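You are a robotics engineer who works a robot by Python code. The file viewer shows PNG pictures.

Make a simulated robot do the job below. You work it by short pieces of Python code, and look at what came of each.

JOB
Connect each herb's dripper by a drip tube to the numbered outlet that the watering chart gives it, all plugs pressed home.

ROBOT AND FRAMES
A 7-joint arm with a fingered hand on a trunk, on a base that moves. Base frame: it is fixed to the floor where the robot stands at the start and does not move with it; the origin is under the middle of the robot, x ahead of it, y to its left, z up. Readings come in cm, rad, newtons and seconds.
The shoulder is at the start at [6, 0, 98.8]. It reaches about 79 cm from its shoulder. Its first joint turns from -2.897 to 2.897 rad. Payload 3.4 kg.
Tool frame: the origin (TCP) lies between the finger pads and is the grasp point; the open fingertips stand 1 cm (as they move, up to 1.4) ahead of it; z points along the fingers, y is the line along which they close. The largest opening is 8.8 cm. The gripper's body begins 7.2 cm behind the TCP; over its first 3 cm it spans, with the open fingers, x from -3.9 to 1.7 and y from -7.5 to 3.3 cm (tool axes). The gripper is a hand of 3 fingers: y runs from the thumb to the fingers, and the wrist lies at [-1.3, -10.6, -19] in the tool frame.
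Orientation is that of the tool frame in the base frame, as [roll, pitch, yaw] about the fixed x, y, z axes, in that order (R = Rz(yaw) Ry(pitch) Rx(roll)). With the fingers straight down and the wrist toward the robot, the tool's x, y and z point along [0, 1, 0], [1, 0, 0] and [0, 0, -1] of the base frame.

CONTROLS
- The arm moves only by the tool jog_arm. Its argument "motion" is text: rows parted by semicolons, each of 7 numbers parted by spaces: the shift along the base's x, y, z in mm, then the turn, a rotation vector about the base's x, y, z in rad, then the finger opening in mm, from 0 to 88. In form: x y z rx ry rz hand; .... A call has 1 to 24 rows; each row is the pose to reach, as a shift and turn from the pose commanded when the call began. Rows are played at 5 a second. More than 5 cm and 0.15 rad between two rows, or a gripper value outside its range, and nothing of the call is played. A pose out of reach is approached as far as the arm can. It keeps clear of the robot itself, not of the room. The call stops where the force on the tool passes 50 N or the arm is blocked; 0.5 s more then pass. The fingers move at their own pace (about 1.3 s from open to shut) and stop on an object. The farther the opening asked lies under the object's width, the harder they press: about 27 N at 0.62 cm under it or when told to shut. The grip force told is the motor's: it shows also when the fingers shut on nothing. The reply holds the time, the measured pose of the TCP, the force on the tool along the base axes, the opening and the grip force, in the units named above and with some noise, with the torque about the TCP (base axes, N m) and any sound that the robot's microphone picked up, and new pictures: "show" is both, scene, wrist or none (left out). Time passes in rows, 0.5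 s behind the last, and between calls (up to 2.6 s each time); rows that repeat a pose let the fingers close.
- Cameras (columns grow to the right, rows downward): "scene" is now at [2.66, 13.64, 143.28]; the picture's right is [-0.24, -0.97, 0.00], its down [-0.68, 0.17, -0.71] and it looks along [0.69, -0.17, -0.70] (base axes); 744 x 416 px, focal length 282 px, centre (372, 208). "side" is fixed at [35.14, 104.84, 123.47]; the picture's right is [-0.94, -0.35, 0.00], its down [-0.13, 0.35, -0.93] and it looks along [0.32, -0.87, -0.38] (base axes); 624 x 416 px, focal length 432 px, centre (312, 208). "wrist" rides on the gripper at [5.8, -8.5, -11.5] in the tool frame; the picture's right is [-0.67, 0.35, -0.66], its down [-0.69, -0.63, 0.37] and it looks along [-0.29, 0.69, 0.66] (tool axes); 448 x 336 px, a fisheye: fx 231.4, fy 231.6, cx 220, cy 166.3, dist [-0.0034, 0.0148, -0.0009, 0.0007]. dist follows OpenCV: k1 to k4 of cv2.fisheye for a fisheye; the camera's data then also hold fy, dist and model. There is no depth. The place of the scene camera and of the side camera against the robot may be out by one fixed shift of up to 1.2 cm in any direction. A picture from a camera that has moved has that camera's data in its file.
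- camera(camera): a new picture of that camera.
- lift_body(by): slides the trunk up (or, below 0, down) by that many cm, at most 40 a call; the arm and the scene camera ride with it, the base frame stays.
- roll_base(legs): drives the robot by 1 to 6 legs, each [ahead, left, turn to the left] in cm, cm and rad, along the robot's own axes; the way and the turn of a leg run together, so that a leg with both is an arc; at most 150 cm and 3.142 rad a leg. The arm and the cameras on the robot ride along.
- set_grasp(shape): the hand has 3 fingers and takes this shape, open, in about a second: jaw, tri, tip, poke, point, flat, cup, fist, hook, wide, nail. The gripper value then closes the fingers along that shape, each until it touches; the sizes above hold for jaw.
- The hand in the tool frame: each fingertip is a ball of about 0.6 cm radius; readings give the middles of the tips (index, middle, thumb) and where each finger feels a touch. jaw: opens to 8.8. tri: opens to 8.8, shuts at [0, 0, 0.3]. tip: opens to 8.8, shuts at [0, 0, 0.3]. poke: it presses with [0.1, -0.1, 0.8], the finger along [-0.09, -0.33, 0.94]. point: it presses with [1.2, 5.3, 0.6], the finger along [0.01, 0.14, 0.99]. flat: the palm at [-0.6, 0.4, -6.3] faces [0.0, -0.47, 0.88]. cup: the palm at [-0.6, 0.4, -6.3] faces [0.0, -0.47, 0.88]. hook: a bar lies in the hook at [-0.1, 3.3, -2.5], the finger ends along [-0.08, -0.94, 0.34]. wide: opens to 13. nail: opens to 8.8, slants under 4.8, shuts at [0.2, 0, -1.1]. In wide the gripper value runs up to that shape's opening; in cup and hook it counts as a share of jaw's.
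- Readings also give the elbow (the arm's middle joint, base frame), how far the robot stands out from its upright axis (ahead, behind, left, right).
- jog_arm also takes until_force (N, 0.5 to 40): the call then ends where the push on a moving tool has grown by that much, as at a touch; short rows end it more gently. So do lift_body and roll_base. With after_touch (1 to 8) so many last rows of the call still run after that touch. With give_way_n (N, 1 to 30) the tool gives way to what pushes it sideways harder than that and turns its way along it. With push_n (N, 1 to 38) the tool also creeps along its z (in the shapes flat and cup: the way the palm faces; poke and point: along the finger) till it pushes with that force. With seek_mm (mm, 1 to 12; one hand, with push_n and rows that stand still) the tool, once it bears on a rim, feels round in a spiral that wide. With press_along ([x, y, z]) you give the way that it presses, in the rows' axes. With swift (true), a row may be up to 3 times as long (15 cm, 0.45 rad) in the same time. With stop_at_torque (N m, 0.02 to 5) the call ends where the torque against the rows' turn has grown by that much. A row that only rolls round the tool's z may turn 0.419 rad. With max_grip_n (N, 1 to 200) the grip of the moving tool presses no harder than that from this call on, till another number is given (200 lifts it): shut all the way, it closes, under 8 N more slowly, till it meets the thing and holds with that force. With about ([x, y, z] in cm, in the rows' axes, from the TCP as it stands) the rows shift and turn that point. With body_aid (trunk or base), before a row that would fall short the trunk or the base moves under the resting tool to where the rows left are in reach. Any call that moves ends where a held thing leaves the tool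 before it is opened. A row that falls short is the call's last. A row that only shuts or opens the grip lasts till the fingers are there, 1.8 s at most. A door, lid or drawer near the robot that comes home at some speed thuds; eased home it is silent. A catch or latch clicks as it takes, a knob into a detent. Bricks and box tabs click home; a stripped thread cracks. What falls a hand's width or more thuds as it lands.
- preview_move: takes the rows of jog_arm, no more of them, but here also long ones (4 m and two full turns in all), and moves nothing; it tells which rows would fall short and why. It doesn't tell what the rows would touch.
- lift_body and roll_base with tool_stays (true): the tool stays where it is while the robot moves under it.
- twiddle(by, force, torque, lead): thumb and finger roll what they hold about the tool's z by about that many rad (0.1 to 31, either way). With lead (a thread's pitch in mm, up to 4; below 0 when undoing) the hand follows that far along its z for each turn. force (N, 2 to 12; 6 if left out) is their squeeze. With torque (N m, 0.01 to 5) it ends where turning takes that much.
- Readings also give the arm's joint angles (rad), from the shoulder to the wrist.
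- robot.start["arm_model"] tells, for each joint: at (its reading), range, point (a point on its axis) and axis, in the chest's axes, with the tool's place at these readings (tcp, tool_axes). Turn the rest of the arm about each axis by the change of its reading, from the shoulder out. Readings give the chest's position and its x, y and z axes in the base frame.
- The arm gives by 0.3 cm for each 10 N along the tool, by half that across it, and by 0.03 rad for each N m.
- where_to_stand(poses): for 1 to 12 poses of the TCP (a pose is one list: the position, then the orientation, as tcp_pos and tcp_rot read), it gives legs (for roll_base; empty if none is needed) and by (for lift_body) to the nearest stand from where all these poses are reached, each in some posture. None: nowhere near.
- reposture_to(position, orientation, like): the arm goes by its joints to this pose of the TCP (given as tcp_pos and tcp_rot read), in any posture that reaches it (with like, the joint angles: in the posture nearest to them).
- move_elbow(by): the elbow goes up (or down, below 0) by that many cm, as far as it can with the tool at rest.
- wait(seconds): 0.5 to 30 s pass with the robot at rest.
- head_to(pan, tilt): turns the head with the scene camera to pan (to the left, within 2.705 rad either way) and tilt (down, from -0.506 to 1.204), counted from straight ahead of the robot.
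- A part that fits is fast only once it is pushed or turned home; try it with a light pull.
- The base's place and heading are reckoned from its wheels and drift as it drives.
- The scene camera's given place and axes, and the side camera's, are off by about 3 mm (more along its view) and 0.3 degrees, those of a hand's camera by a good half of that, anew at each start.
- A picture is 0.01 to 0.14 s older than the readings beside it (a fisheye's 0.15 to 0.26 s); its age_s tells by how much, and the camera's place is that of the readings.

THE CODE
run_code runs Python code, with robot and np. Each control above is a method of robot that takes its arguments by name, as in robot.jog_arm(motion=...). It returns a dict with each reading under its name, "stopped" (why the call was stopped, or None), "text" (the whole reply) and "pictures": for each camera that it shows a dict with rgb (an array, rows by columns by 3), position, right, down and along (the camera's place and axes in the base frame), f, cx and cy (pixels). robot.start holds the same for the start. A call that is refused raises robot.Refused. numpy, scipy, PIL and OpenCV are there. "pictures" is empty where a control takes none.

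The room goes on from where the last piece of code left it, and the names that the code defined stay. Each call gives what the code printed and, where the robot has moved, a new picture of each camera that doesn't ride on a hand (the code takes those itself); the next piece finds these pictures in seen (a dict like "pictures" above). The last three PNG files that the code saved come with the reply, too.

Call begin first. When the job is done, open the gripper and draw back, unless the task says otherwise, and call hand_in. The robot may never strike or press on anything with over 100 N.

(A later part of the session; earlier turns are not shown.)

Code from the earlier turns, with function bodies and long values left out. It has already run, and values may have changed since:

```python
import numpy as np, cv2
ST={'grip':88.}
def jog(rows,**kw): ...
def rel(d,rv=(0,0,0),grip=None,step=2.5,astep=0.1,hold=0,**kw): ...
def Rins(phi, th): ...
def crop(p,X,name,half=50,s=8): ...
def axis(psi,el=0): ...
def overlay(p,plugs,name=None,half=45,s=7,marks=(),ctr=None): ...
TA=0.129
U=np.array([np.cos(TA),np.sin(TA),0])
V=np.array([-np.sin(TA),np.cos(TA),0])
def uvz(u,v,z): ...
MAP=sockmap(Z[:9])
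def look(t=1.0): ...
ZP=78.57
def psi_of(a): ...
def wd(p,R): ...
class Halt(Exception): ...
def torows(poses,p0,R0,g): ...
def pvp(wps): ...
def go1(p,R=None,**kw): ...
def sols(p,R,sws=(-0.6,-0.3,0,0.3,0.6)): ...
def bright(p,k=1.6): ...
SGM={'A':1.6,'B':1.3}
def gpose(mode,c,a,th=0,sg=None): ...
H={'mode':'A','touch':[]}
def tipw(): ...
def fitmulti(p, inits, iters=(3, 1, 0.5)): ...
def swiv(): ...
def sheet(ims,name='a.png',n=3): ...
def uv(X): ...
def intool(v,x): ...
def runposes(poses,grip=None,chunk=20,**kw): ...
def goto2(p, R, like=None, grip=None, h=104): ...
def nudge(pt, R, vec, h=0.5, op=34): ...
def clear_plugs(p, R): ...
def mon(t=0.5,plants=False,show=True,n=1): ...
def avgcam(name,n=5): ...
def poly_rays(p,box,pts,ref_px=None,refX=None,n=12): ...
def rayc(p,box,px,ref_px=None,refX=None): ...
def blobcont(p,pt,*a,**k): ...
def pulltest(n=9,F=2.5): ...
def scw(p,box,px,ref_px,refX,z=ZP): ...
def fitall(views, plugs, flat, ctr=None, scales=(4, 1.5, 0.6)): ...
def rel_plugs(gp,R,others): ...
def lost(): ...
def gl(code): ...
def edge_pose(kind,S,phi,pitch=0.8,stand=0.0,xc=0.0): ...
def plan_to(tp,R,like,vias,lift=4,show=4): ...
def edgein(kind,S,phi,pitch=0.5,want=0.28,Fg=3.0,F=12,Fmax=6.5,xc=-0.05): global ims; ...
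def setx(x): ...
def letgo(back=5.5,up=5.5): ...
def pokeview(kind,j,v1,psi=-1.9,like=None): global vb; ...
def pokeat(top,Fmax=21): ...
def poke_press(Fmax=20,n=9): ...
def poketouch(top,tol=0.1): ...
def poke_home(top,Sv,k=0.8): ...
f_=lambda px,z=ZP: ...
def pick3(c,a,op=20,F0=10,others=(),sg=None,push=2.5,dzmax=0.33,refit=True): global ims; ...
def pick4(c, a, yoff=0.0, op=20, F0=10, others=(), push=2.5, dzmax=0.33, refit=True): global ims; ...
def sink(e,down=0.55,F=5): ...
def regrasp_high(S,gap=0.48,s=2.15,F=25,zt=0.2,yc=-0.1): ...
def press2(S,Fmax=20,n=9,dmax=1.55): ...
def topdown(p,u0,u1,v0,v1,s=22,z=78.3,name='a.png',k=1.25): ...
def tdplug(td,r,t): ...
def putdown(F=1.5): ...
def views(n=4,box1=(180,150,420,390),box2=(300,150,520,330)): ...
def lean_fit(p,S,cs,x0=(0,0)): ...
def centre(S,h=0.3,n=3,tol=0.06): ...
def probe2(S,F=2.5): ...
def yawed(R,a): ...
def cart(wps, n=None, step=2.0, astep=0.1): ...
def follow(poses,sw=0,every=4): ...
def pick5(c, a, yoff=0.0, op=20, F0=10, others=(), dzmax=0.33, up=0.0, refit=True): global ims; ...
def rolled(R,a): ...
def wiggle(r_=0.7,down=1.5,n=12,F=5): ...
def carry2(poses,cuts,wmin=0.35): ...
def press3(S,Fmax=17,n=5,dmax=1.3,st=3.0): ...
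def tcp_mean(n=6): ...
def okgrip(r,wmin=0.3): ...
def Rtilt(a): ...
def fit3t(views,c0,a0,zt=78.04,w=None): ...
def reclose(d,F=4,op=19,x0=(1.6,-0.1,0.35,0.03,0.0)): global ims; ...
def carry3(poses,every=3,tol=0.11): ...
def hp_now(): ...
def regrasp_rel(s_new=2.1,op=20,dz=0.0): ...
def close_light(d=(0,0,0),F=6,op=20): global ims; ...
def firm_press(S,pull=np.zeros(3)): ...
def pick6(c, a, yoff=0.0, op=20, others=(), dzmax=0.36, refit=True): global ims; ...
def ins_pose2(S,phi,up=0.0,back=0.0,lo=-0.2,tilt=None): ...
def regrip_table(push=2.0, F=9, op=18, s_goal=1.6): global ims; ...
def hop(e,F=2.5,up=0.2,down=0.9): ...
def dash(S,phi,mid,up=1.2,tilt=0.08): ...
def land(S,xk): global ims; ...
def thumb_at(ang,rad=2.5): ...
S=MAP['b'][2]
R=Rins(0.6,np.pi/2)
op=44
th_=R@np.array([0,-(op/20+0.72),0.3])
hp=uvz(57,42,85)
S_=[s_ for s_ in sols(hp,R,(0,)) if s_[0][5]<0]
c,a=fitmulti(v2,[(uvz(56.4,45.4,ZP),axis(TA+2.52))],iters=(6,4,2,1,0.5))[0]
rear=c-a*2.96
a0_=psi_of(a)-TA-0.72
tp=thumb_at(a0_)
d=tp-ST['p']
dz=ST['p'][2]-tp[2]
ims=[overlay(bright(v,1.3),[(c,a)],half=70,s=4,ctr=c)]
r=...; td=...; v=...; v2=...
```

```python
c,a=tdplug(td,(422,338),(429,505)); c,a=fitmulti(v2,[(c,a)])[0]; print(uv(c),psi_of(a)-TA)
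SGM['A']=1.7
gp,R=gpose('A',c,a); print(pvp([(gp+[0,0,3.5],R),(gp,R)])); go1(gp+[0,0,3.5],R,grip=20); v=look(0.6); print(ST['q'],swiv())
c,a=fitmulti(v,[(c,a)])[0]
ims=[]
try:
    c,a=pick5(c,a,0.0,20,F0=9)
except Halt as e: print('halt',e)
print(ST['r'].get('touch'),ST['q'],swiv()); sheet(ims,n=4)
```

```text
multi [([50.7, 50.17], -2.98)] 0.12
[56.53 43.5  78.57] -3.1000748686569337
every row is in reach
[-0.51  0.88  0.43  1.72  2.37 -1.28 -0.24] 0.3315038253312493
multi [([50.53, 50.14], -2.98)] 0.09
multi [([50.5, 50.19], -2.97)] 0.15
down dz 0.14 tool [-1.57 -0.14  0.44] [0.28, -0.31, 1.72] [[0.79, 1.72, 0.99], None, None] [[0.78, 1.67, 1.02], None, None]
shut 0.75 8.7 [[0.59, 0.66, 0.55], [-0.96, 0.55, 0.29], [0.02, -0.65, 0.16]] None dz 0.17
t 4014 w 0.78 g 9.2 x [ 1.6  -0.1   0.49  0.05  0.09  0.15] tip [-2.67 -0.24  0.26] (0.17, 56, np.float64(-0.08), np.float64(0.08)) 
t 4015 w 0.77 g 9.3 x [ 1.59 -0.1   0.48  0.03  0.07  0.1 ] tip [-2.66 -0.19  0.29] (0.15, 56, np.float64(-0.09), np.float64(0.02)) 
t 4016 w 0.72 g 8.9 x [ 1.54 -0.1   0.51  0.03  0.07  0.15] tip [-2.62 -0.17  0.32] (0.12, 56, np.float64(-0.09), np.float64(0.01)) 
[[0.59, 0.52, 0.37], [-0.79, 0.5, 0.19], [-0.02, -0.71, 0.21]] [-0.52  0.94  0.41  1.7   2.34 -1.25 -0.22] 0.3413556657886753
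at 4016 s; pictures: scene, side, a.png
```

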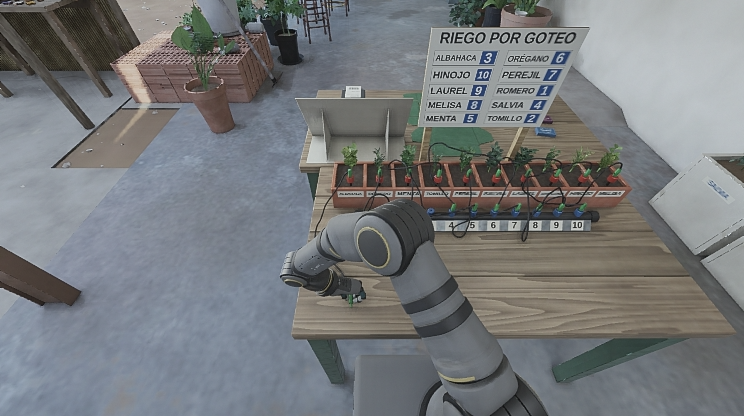

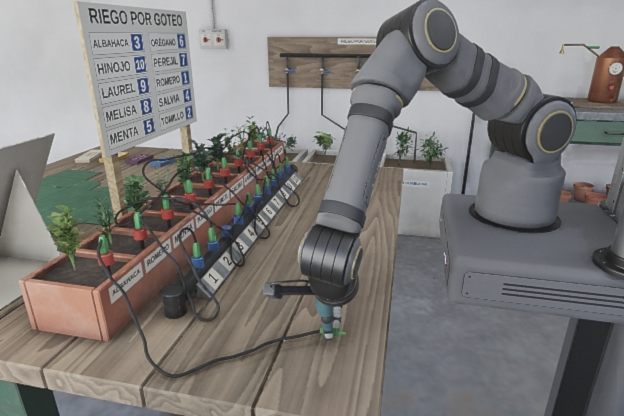

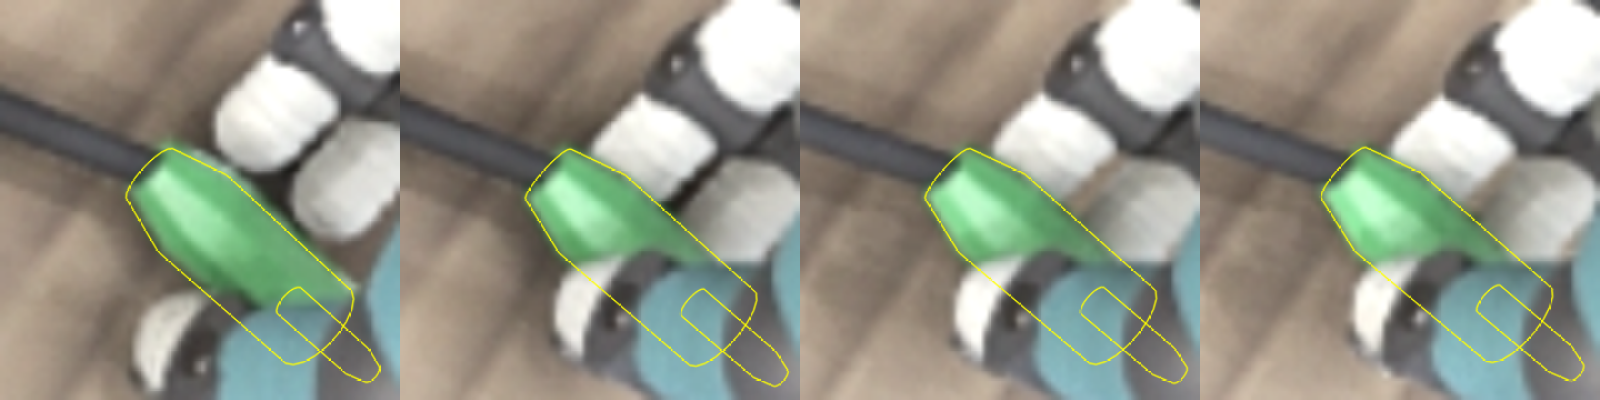

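```python
h0,t0=hp_now()
ps_=cart([(ST['p'].copy(),h0,t0),(uvz(62,33,80.0),0.7,np.pi/2),(uvz(69.5,22,80.0),1.25,np.pi/2)],step=2.0); follow(ps_,sw=0.3,every=4)
runposes(ps_); ims=[]; mon(0.5); lost(); print(ST['r'].get('touch'),ST['r']['mean force'],ST['q'],swiv())
s=avgcam('side',3); crop(s,uvz(74,38,80),'c.png',110,4)
try:
    for push in (1.5,2.0):
        z1,z2=regrip_table(push,F=9,s_goal=1.75); t=ST['r'].get('touch')
        if 0.2<=z2<=0.47 and abs(z2-z1)<0.06 and 1.35<H['x'][0]<1.78 and max(x[2] for x in t)<0.42 and H['x'][4]<0.06: print('good'); break
except Halt as e: print('halt',e)
sheet(ims,n=4); print(ST['q'],swiv(),uv(ST['p']))
```

```text
0 [58.68 41.71 80.25] [-0.51  0.89  0.38  1.78  2.29 -1.18 -0.27] m 0.57 jump 0.07 wd 41.4
4 [61.34 34.74 80.05] [-0.29  0.78  0.41  2.07  1.88 -0.99 -0.37] m 0.49 jump 0.12 wd 35.3
8 [65.21 28.29 80.  ] [ 0.01  0.73  0.43  2.21  1.4  -0.83 -0.48] m 0.35 jump 0.12 wd 32.0
12 [69.5 22.  80. ] [ 0.33  0.73  0.43  2.2   0.92 -0.63 -0.64] m 0.36 jump 0.11 wd 32.3
t 4020 w 0.72 g 8.6 x [ 1.52 -0.11  0.5   0.02  0.03  0.19] tip [-2.6  -0.16  0.42] (0.2, 55, np.float64(-0.1), np.float64(-0.0)) 
[[0.63, 0.41, 0.25], [-0.74, 0.47, 0.25], [-0.05, -0.7, 0.12]] [0.1, -0.09, -0.02] [-0.06  0.67  0.04  2.2   0.85 -0.45 -0.37] 0.027863080691030336
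multi [([65.64, 28.96], -1.85)] 0.24
shut 0.64 8.6 [[0.53, 0.47, 0.32], [-0.77, 0.55, 0.52], [0.03, -0.72, 0.3]] None
t 4031 w 0.77 g 8.5 x [ 1.48 -0.14  0.44  0.05 -0.08  0.18] tip [-2.55 -0.27  0.64] (0.19, 61, np.float64(-0.15), np.float64(0.02)) 
t 4033 w 0.74 g 9.3 x [ 1.49 -0.14  0.46  0.06 -0.06  0.26] tip [-2.56 -0.29  0.6 ] (0.22, 60, np.float64(-0.14), np.float64(0.06)) 
     [[0.51, 0.5, 0.32], [-0.87, 0.4, 0.3], [-0.04, -0.69, 0.27]]
good
[-0.04  0.69  0.05  2.2   0.78 -0.45 -0.35] 0.035110757725357614 [69.61 21.96 79.58]
at 4033 s; pictures: scene, side, c.png, a.png
```

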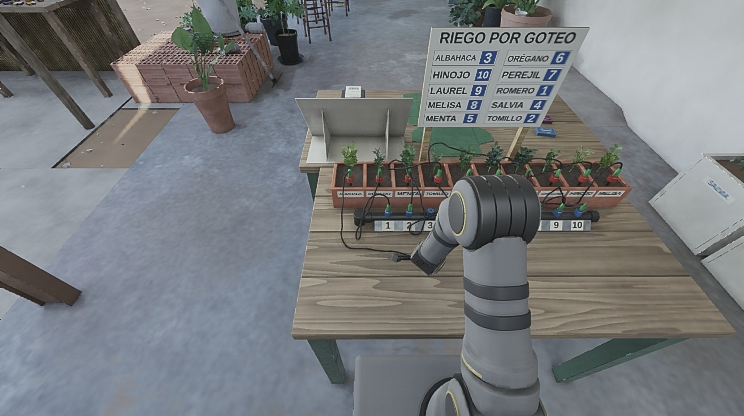

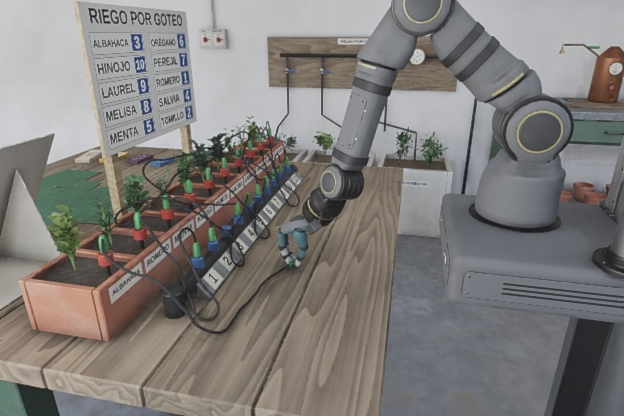

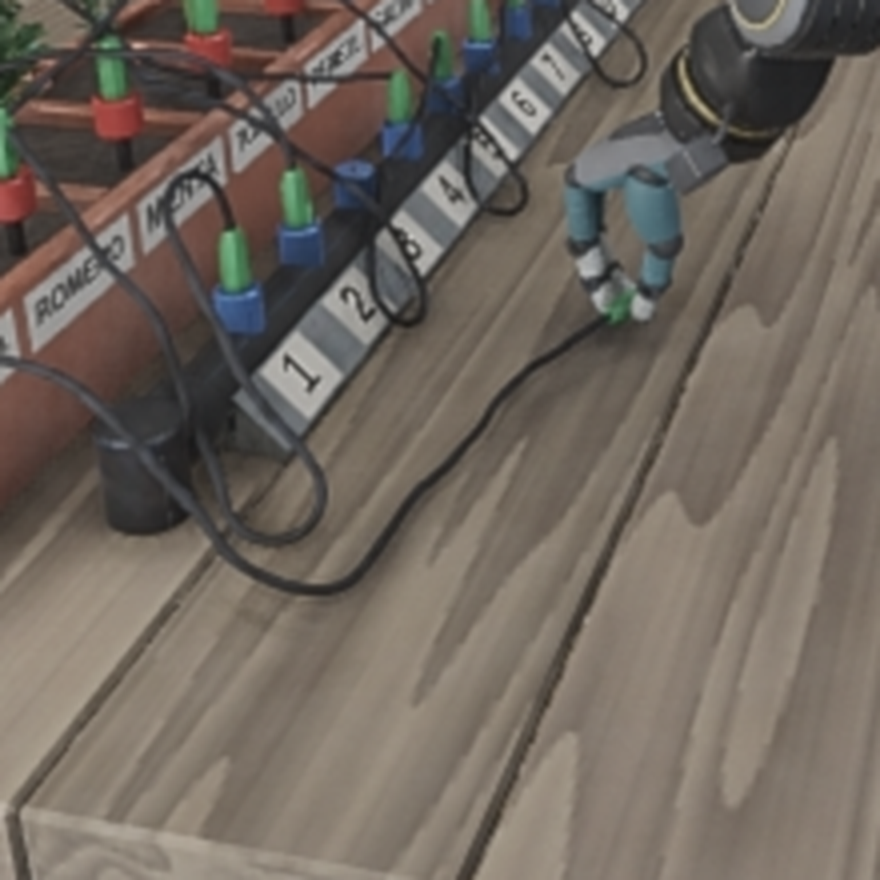

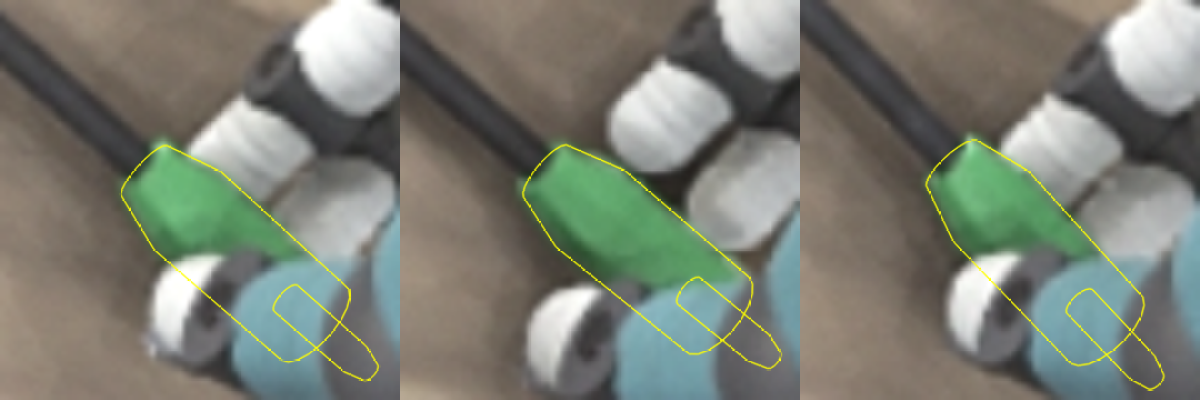

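```python
S=MAP['b'][2]+0.06*U+0.13*V; H['snap']=False
wps,poses=dash(S,0.08,[(uvz(71.5,21.5,83.5),0.98,1.1),(uvz(75.5,20,88.5),0.5,0.5),(uvz(80,18.3,90),TA+0.08,0.1)],tilt=0.0)
print(len(poses)); follow(poses,every=3); t_=pvp([(p_,Rins(h_,t_)) for p_,h_,t_ in wps[1:]]); print(t_); assert 'every row' in t_ and len(poses)<=24
ims=[]; mon(0.5); xk=H['x'][:5].copy(); assert xk[2]<0.53
r=jog(torows(poses,ST['p'],ST['R'],0)); print(r['stopped'],r['width'],r.get('touch'),r['time_s'],ST['q'])
dpt=land(S,xk); print('depth',dpt)
s=avgcam('side',3); crop(s,S+[0,0,1.5],'c.png',24,20); sheet(ims,n=4)
```

```text
17
0 [69.99 21.87 80.36] [-0.06  0.66  0.    2.22  0.61 -0.42 -0.1 ] m 0.35 jump 0.26 wd 31.9
3 [71.12 21.59 82.72] [ 0.02  0.61  0.    2.28  0.24 -0.49  0.49] m 0.28 jump 0.18 wd 30.3
6 [72.83 21.   85.17] [ 0.05  0.62  0.    2.33  0.16 -0.71  0.88] m 0.23 jump 0.11 wd 29.1
9 [74.83 20.25 87.67] [-0.01  0.69  0.    2.33  0.31 -0.99  1.14] m 0.23 jump 0.10 wd 29.2
12 [77.75 19.15 89.25] [-0.11  0.86 -0.    2.19  0.56 -1.25  1.33] m 0.38 jump 0.09 wd 32.6
15 [82.79 17.96 88.95] [-0.14  1.14  0.    1.81  0.71 -1.43  1.45] m 0.58 jump 0.04 wd 40.8
16 [85.29 18.16 87.95] [-0.14  1.21  0.    1.68  0.71 -1.38  1.4 ] m 0.63 jump 0.05 wd 43.4
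every row is in reach
t 4033 w 0.74 g 8.9 x [ 1.49 -0.14  0.45  0.05 -0.06  0.3 ] tip [-2.56 -0.27  0.62] (0.22, 60, np.float64(-0.14), np.float64(0.04)) 
None 0.74 [[0.54, 0.48, 0.28], [-0.88, 0.38, 0.35], [-0.02, -0.78, 0.31]] 4037.1 [ 0.34  1.32  0.51  1.68  0.31 -1.57  1.05]
t 4038 w 0.74 g 8.5 x [ 1.5  -0.14  0.51  0.04  0.02  0.15] tip [-2.58 -0.25  0.46] (0.22, 63, np.float64(-0.13), np.float64(0.05)) 
[[0.41, 0.42, 0.29], [-0.89, 0.35, 0.31], [-0.01, -0.62, 0.24]] [-0.11  0.03  1.4 ]
landed True [0.17, -0.43, 1.76] 0.65 [[0.56, 0.48, 0.34], [-0.88, 0.42, 0.28], [-0.03, -0.76, 0.34]] [-0.11  0.1  -0.12]
depth 0.11594612982200658
at 4041 s; pictures: scene, side, c.png, a.png
```

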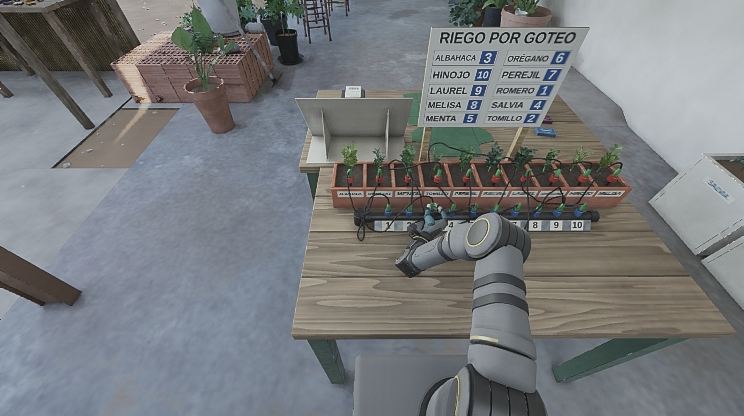

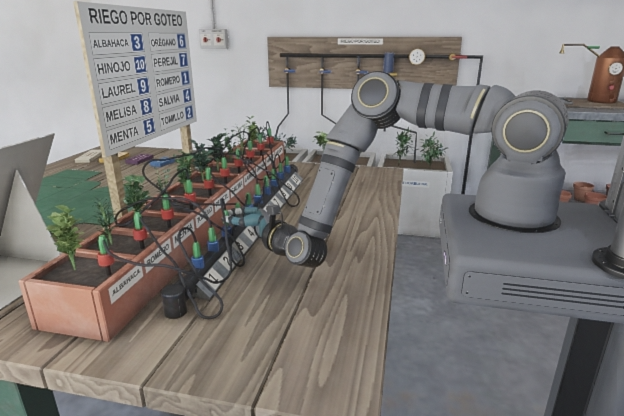

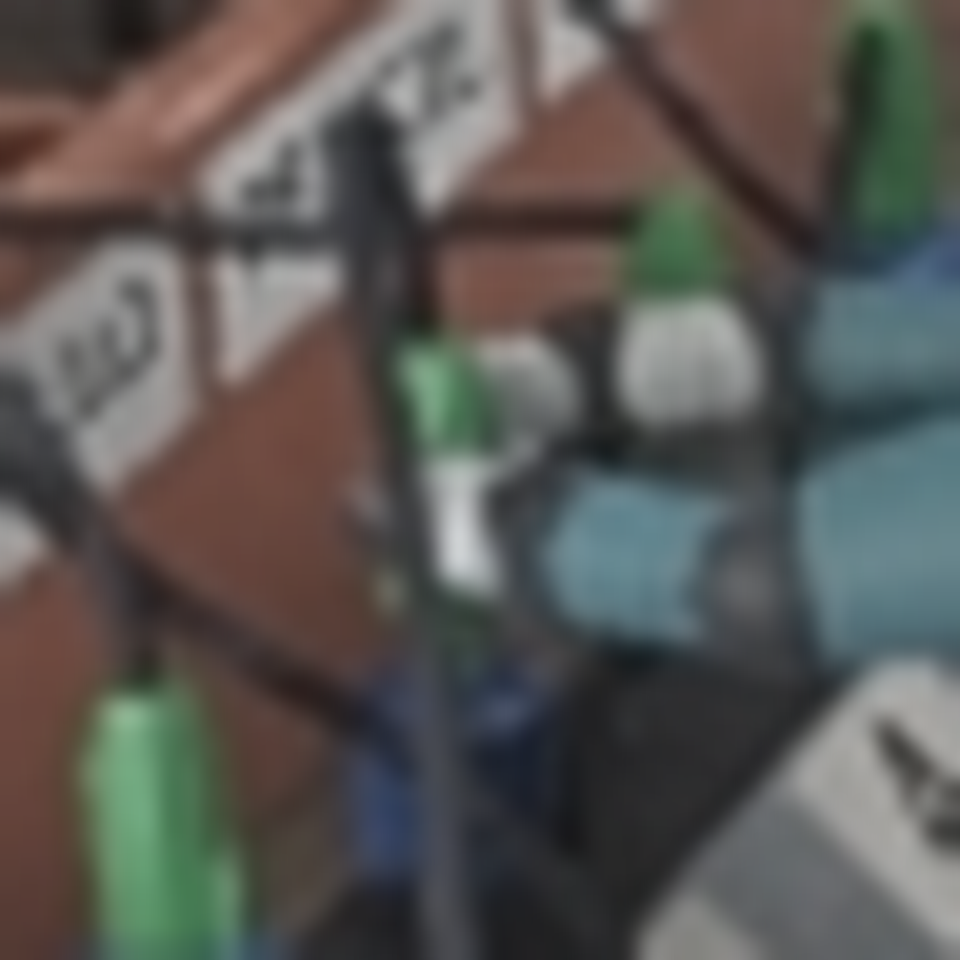

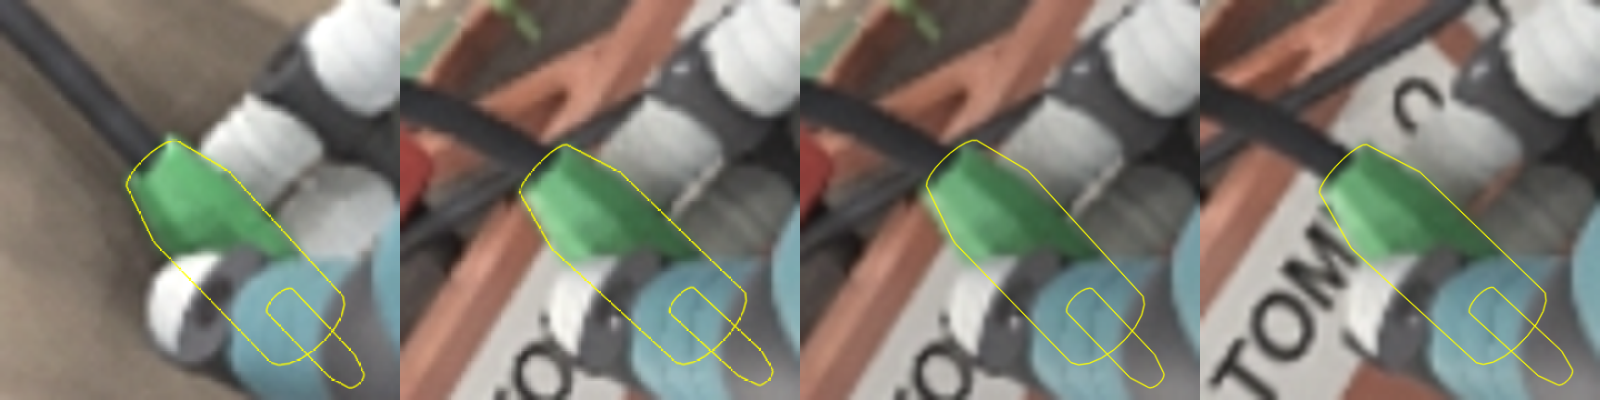

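```python
ims=[]
dpt,p=hop(U*0.24-V*0.03,up=0.25,down=1.0); ims.append(intool(p,H['x'][:5])); print(ST['r'].get('touch'))
s=avgcam('side',3); crop(s,S+[0,0,1.5],'c.png',24,20); sheet(ims)
sc=avgcam('scene',4); crop(sc,S+[0,0,1.0],'b.png',20,24)
```

```text
hop True [-0.11, -1.15, -0.03] 0.54 [ 0.39 -0.13 -0.47]
[[0.55, 0.51, 0.24], [-0.9, 0.48, 0.37], [0.09, -0.72, 0.31]]
at 4045 s; pictures: scene, side, c.png, a.png, b.png
```

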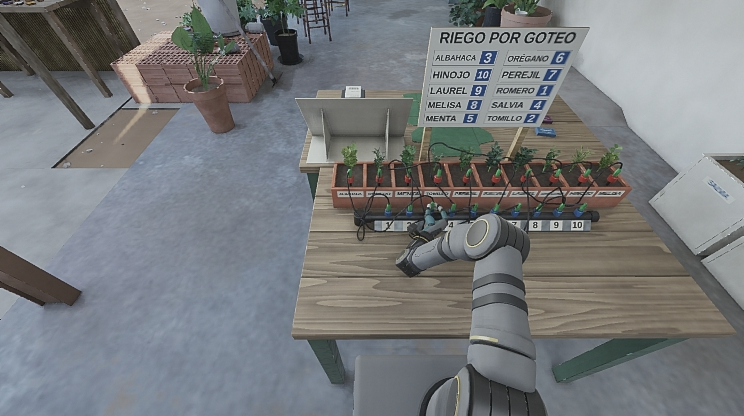

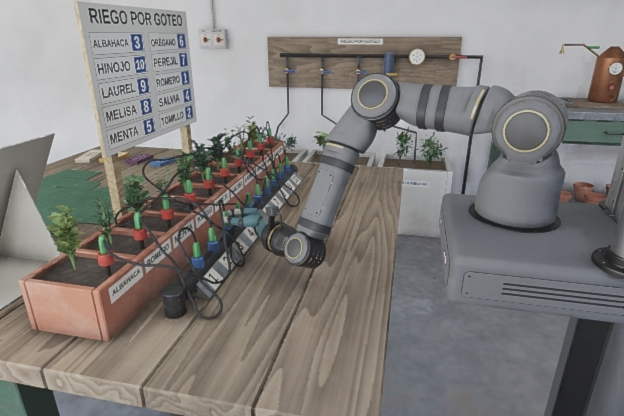

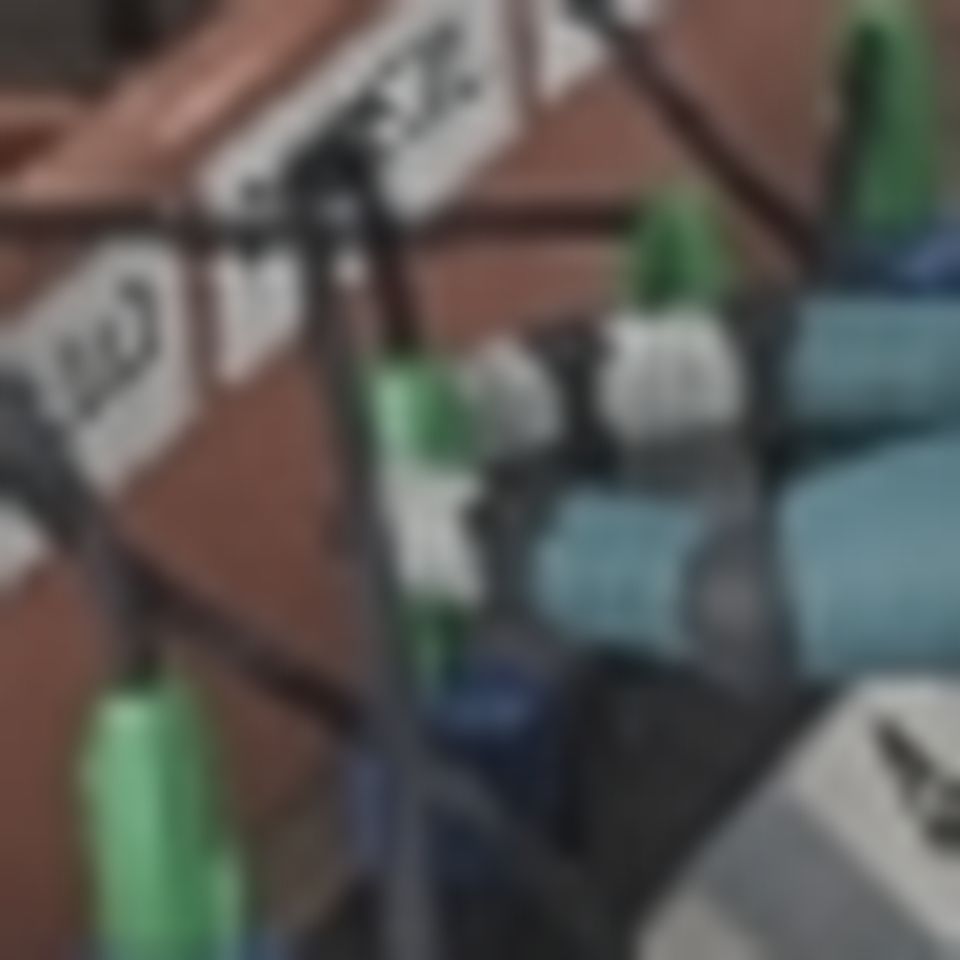

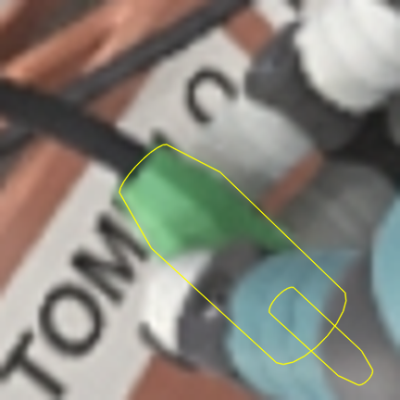

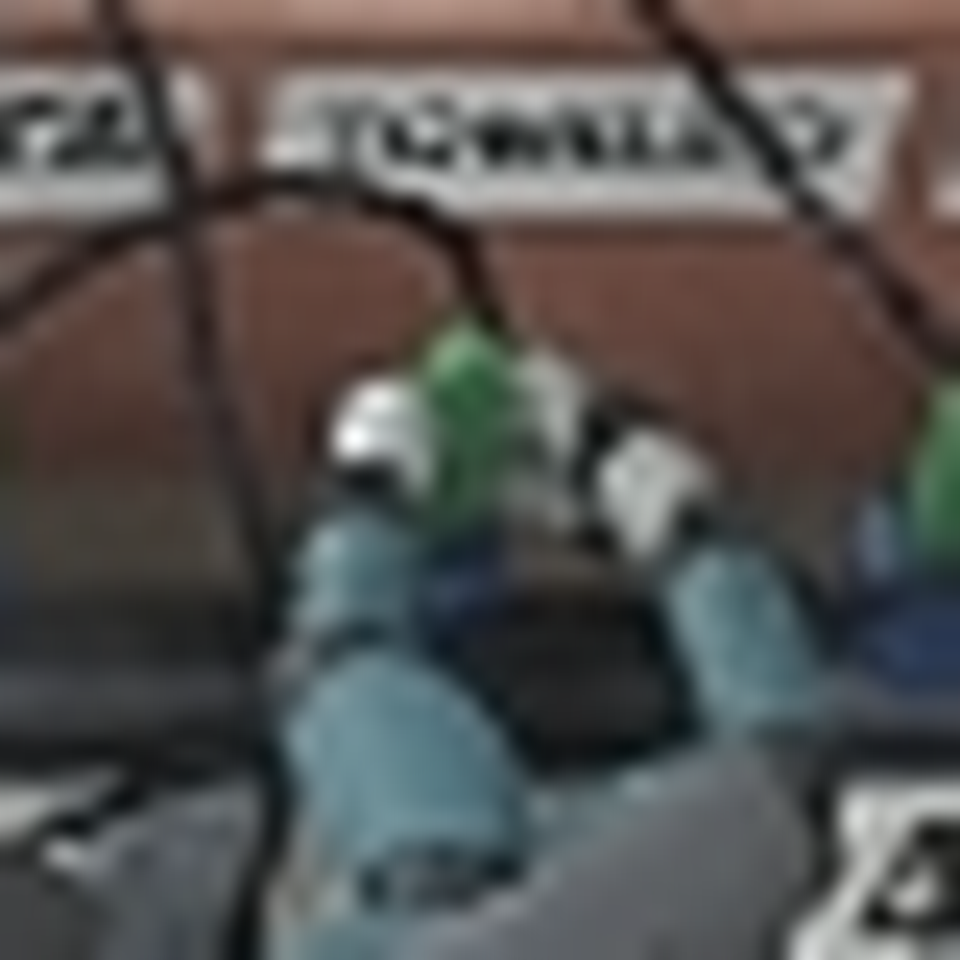

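```python
ims=[]
p=sink(-0.04*U-0.1*V,0.7,5.0); print(ST['r'].get('touch'),uv(tipw()-S)); ims.append(intool(p,H['x'][:5]))
if ST['r']['mean force'][2]<4.5: p=wiggle(0.5,2.5,12,4.5); ims.append(intool(p,H['x'][:5]))
mon(0.5,n=2); print('axis',uv(ST['R']@H['a']),uv(tipw()-S))
s=avgcam('side',4); crop(s,S+[0,0,1.5],'c.png',24,20); sheet(ims)
```

```text
sink True [0.3, -0.37, 2.39] [-0.01, 0.02, -0.02] 0.53 depth 0.73
[[0.51, 0.49, 0.29], [-0.9, 0.36, 0.25], [0.11, -0.77, 0.31]] [ 0.18 -0.15 -0.73]
wiggle False [-0.59, 0.19, 6.23] 0.48 depth 0.80 [ 0.19 -0.13 -0.8 ] [[0.59, 0.53, 0.22], [-0.95, 0.46, 0.33], [0.11, -0.64, 0.35]]
t 4052 w 0.48 g 9.0 x [ 1.37 -0.13  0.55  0.05  0.06  0.1 ] tip [-2.45 -0.25  0.41] (0.18, 65, np.float64(-0.12), np.float64(0.05)) 
axis [-0.05  0.04 -1.  ] [ 0.13 -0.13 -0.67]
at 4052 s; pictures: scene, side, c.png, a.png
```

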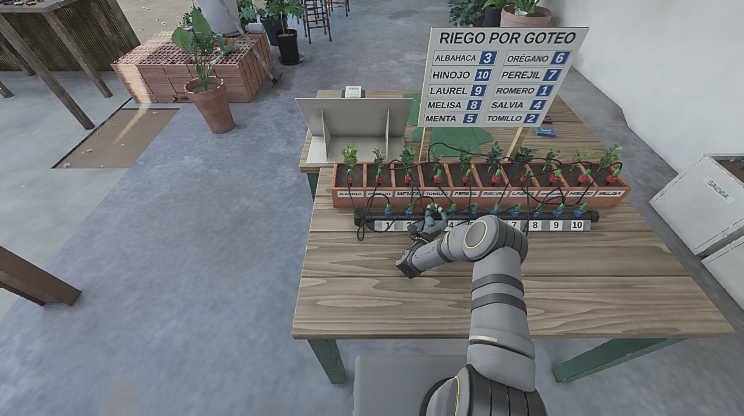

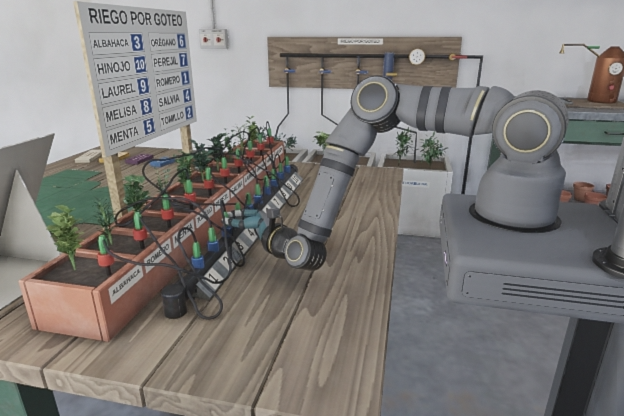

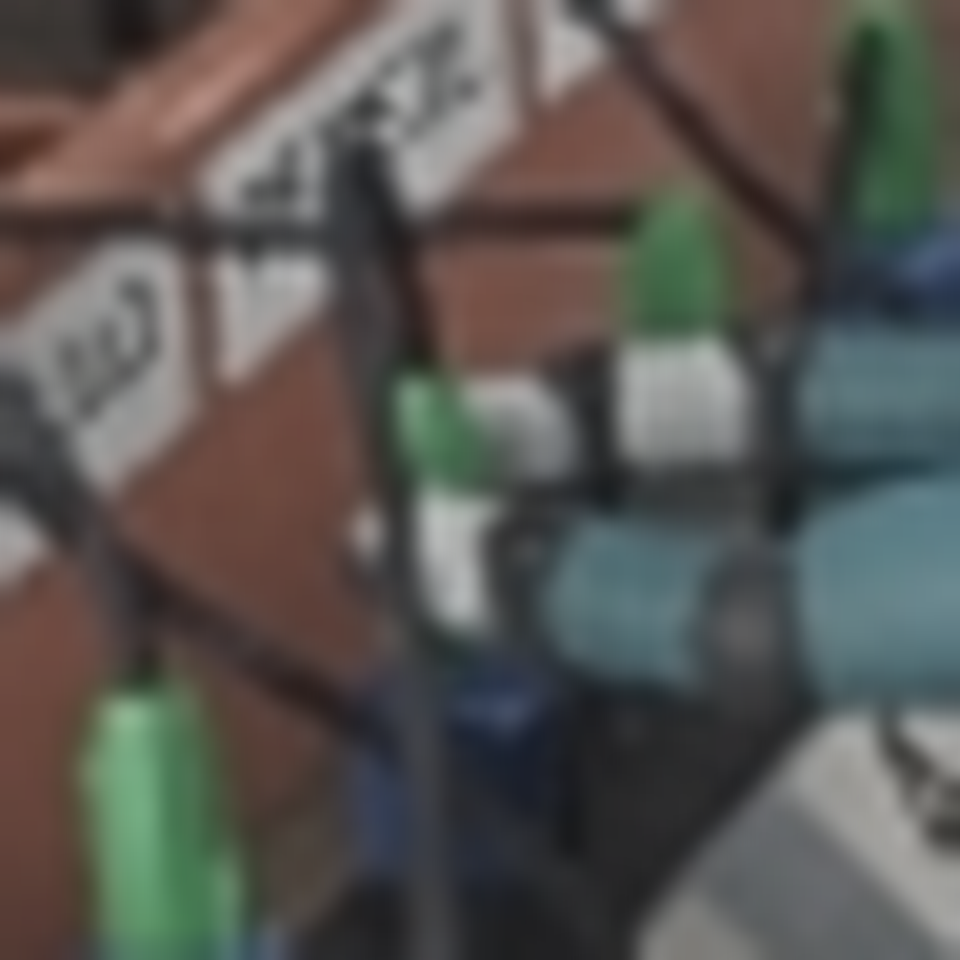

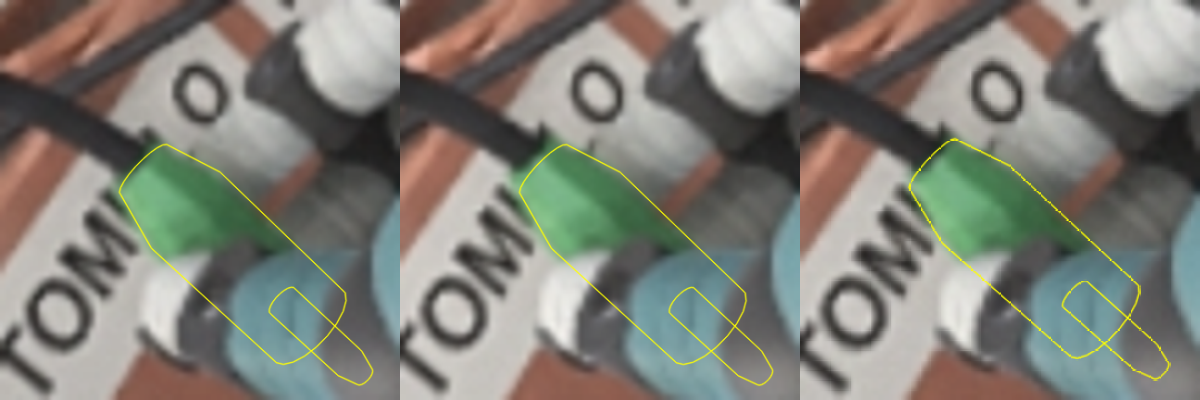

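```python
p=regrasp_rel(2.05,op=16,dz=0.22)
ims=[intool(p,[2.05,-0.12,0.33,0.0,0.06]),overlay(bright(p,1.3),[],half=70,s=4,ctr=MAP['b'][2]+[0,0,2],marks=[MAP['b'][2]])]
s=avgcam('side',4); crop(s,S+[0,0,1.5],'c.png',24,20); sheet(ims)
```

```text
unloaded [0.18, -0.03, 1.84]
None
at 4057 s; pictures: scene, side, c.png, a.png
```

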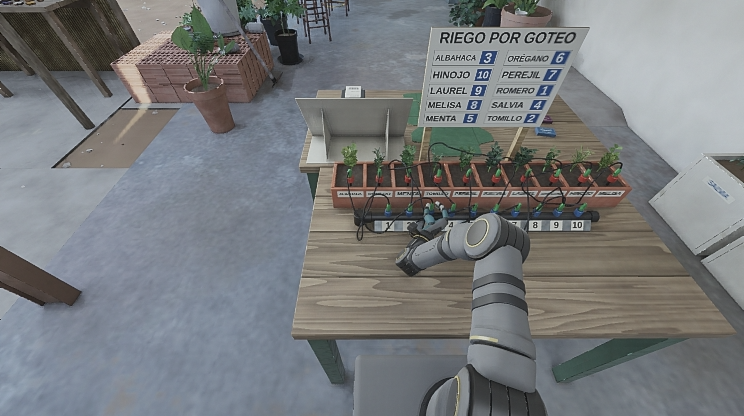

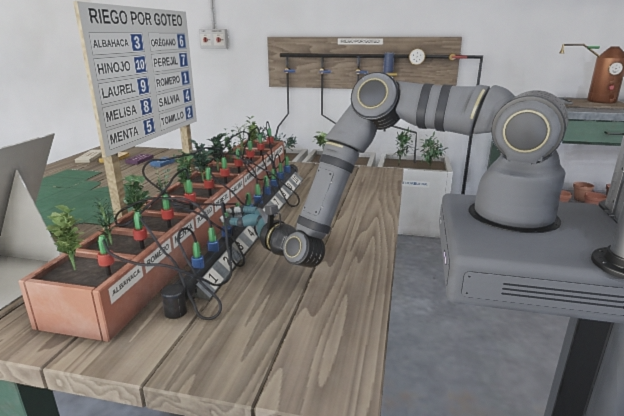

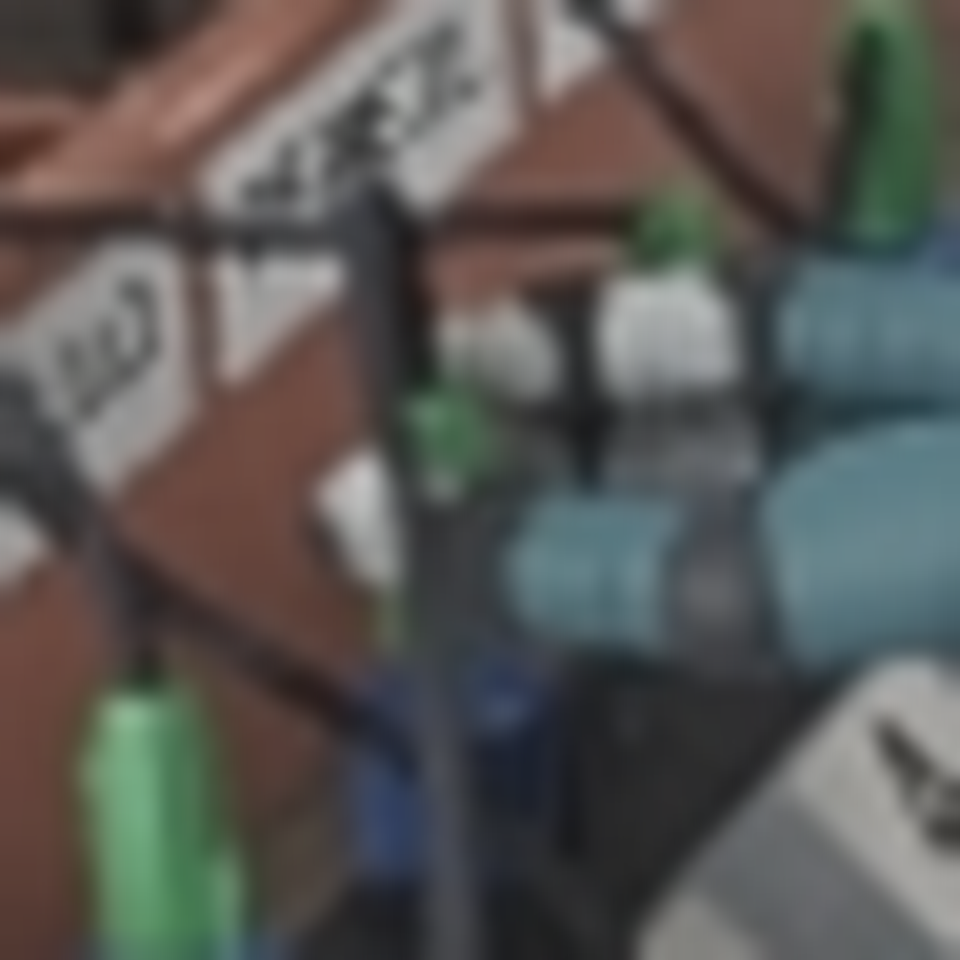

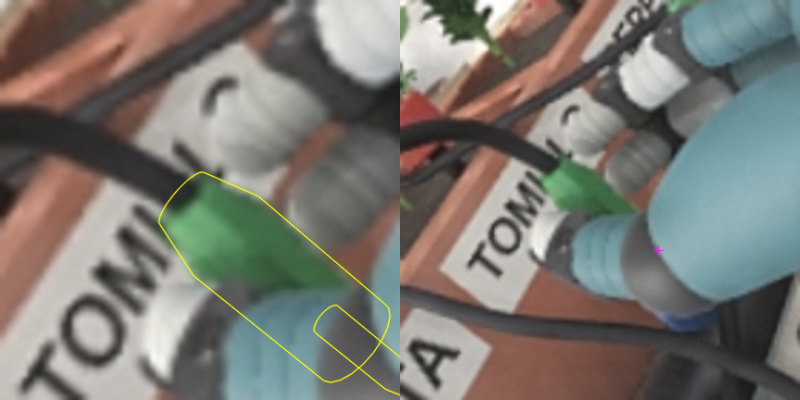

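```python
p=close_light((0.0,-0.04,-0.1),F=6,op=16)
print('axis',uv(ST['R']@H['a']),uv(tipw()-S))
s=avgcam('side',4); crop(s,S+[0,0,1.5],'c.png',24,20); sheet(ims)
```

```text
t 4061 w 0.83 g 4.4 x [ 2.13 -0.38  0.34 -0.01  0.08 -0.03] tip [-3.2  -0.37  0.09] (0.11, 52, np.float64(-0.39), np.float64(-0.04)) 
0.83 4.4 [[0.41, 0.21, 0.29], [-1.06, 0.28, 0.26], [-0.07, -1.04, 0.22]] [0.19, -0.27, 0.95]
axis [-0.07 -0.01 -1.  ] [-0.14  0.04 -0.67]
at 4061 s; pictures: scene, side, c.png, a.png
```

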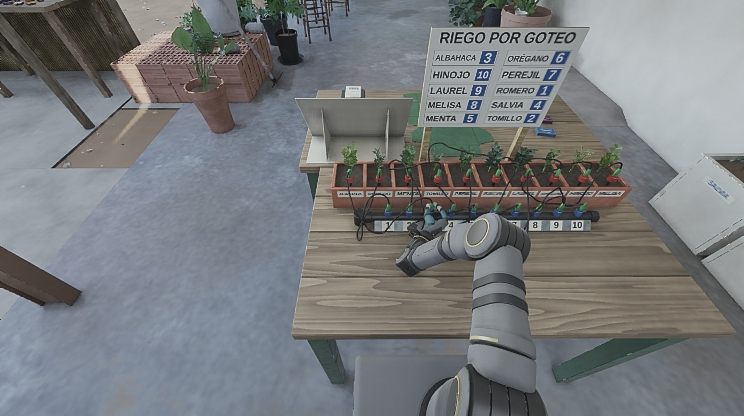

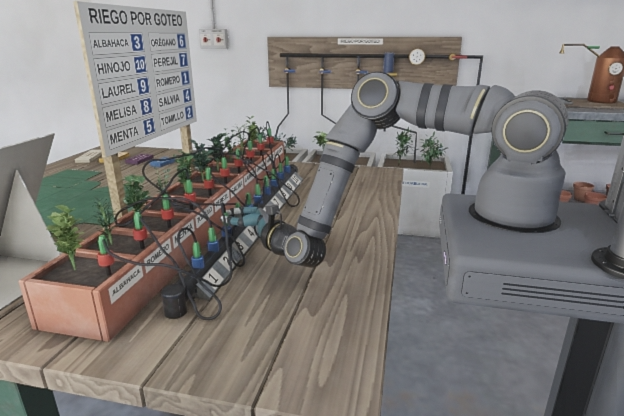

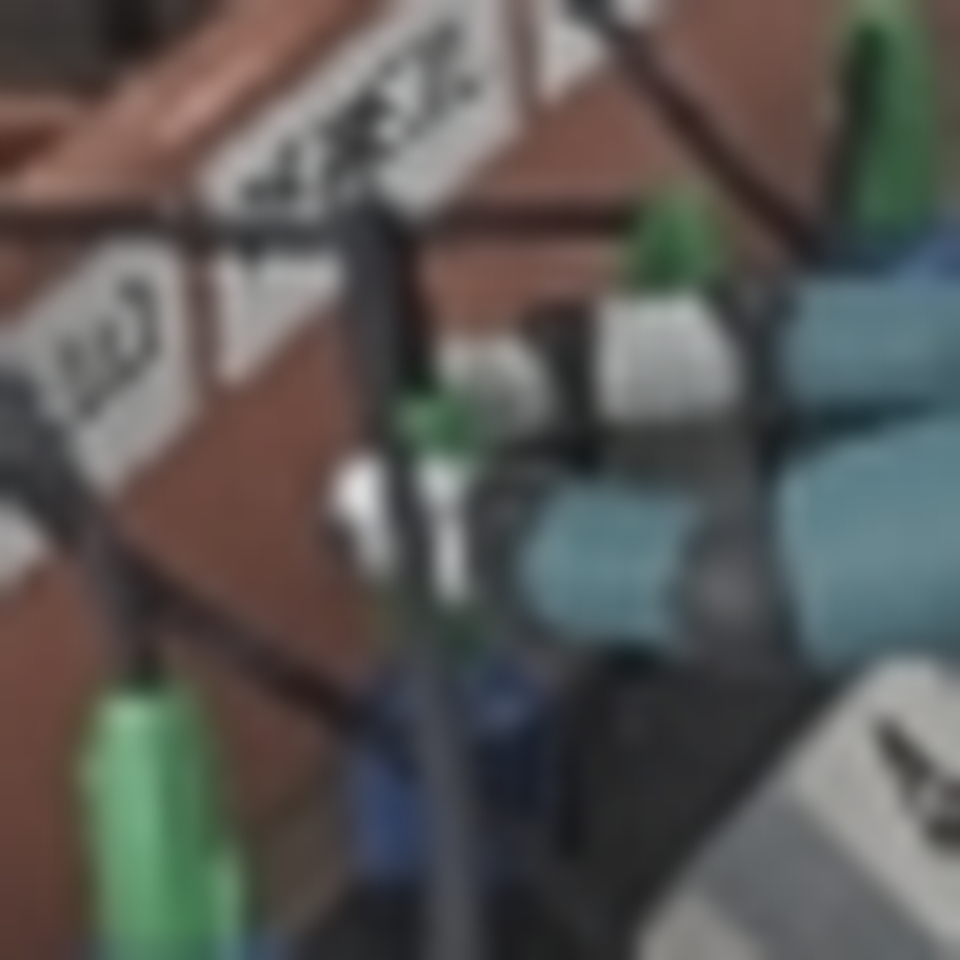

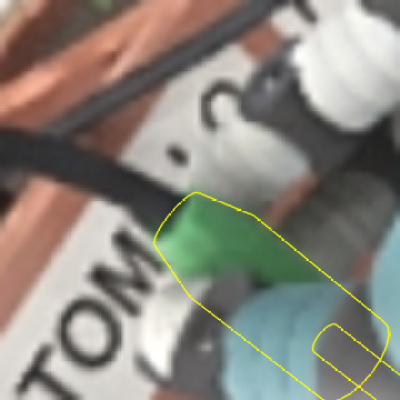

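```python
jog([[0,0,0,0,0,0,20]]*3)
p=close_light((-0.05,-0.24,0.0),F=6,op=20)
print('axis',uv(ST['R']@H['a']),uv(tipw()-S),'grip point',uv(ST['p']+ST['R']@[0,H['x'][1],H['x'][2]]-MAP['b'][2]))
s=avgcam('side',4); crop(s,S+[0,0,1.5],'c.png',24,20); sheet(ims)
sc=avgcam('scene',4); crop(sc,S+[0,0,1.0],'b.png',20,24)
```

```text
t 4066 w 0.67 g 4.3 x [ 1.98 -0.11  0.32 -0.02  0.02 -0.04] tip [-3.06 -0.05  0.27] (0.12, 55, np.float64(-0.12), np.float64(-0.09)) 
0.67 4.3 [[0.43, 0.49, 0.29], [-0.91, 0.58, 0.43], [0.03, -0.69, 0.28]] [-0.07, 0.25, 0.09]
axis [-0.01 -0.02 -1.  ] [-0.13 -0.01 -0.57] grip point [-0.03  0.19  2.49]
at 4066 s; pictures: scene, side, c.png, a.png, b.png
```

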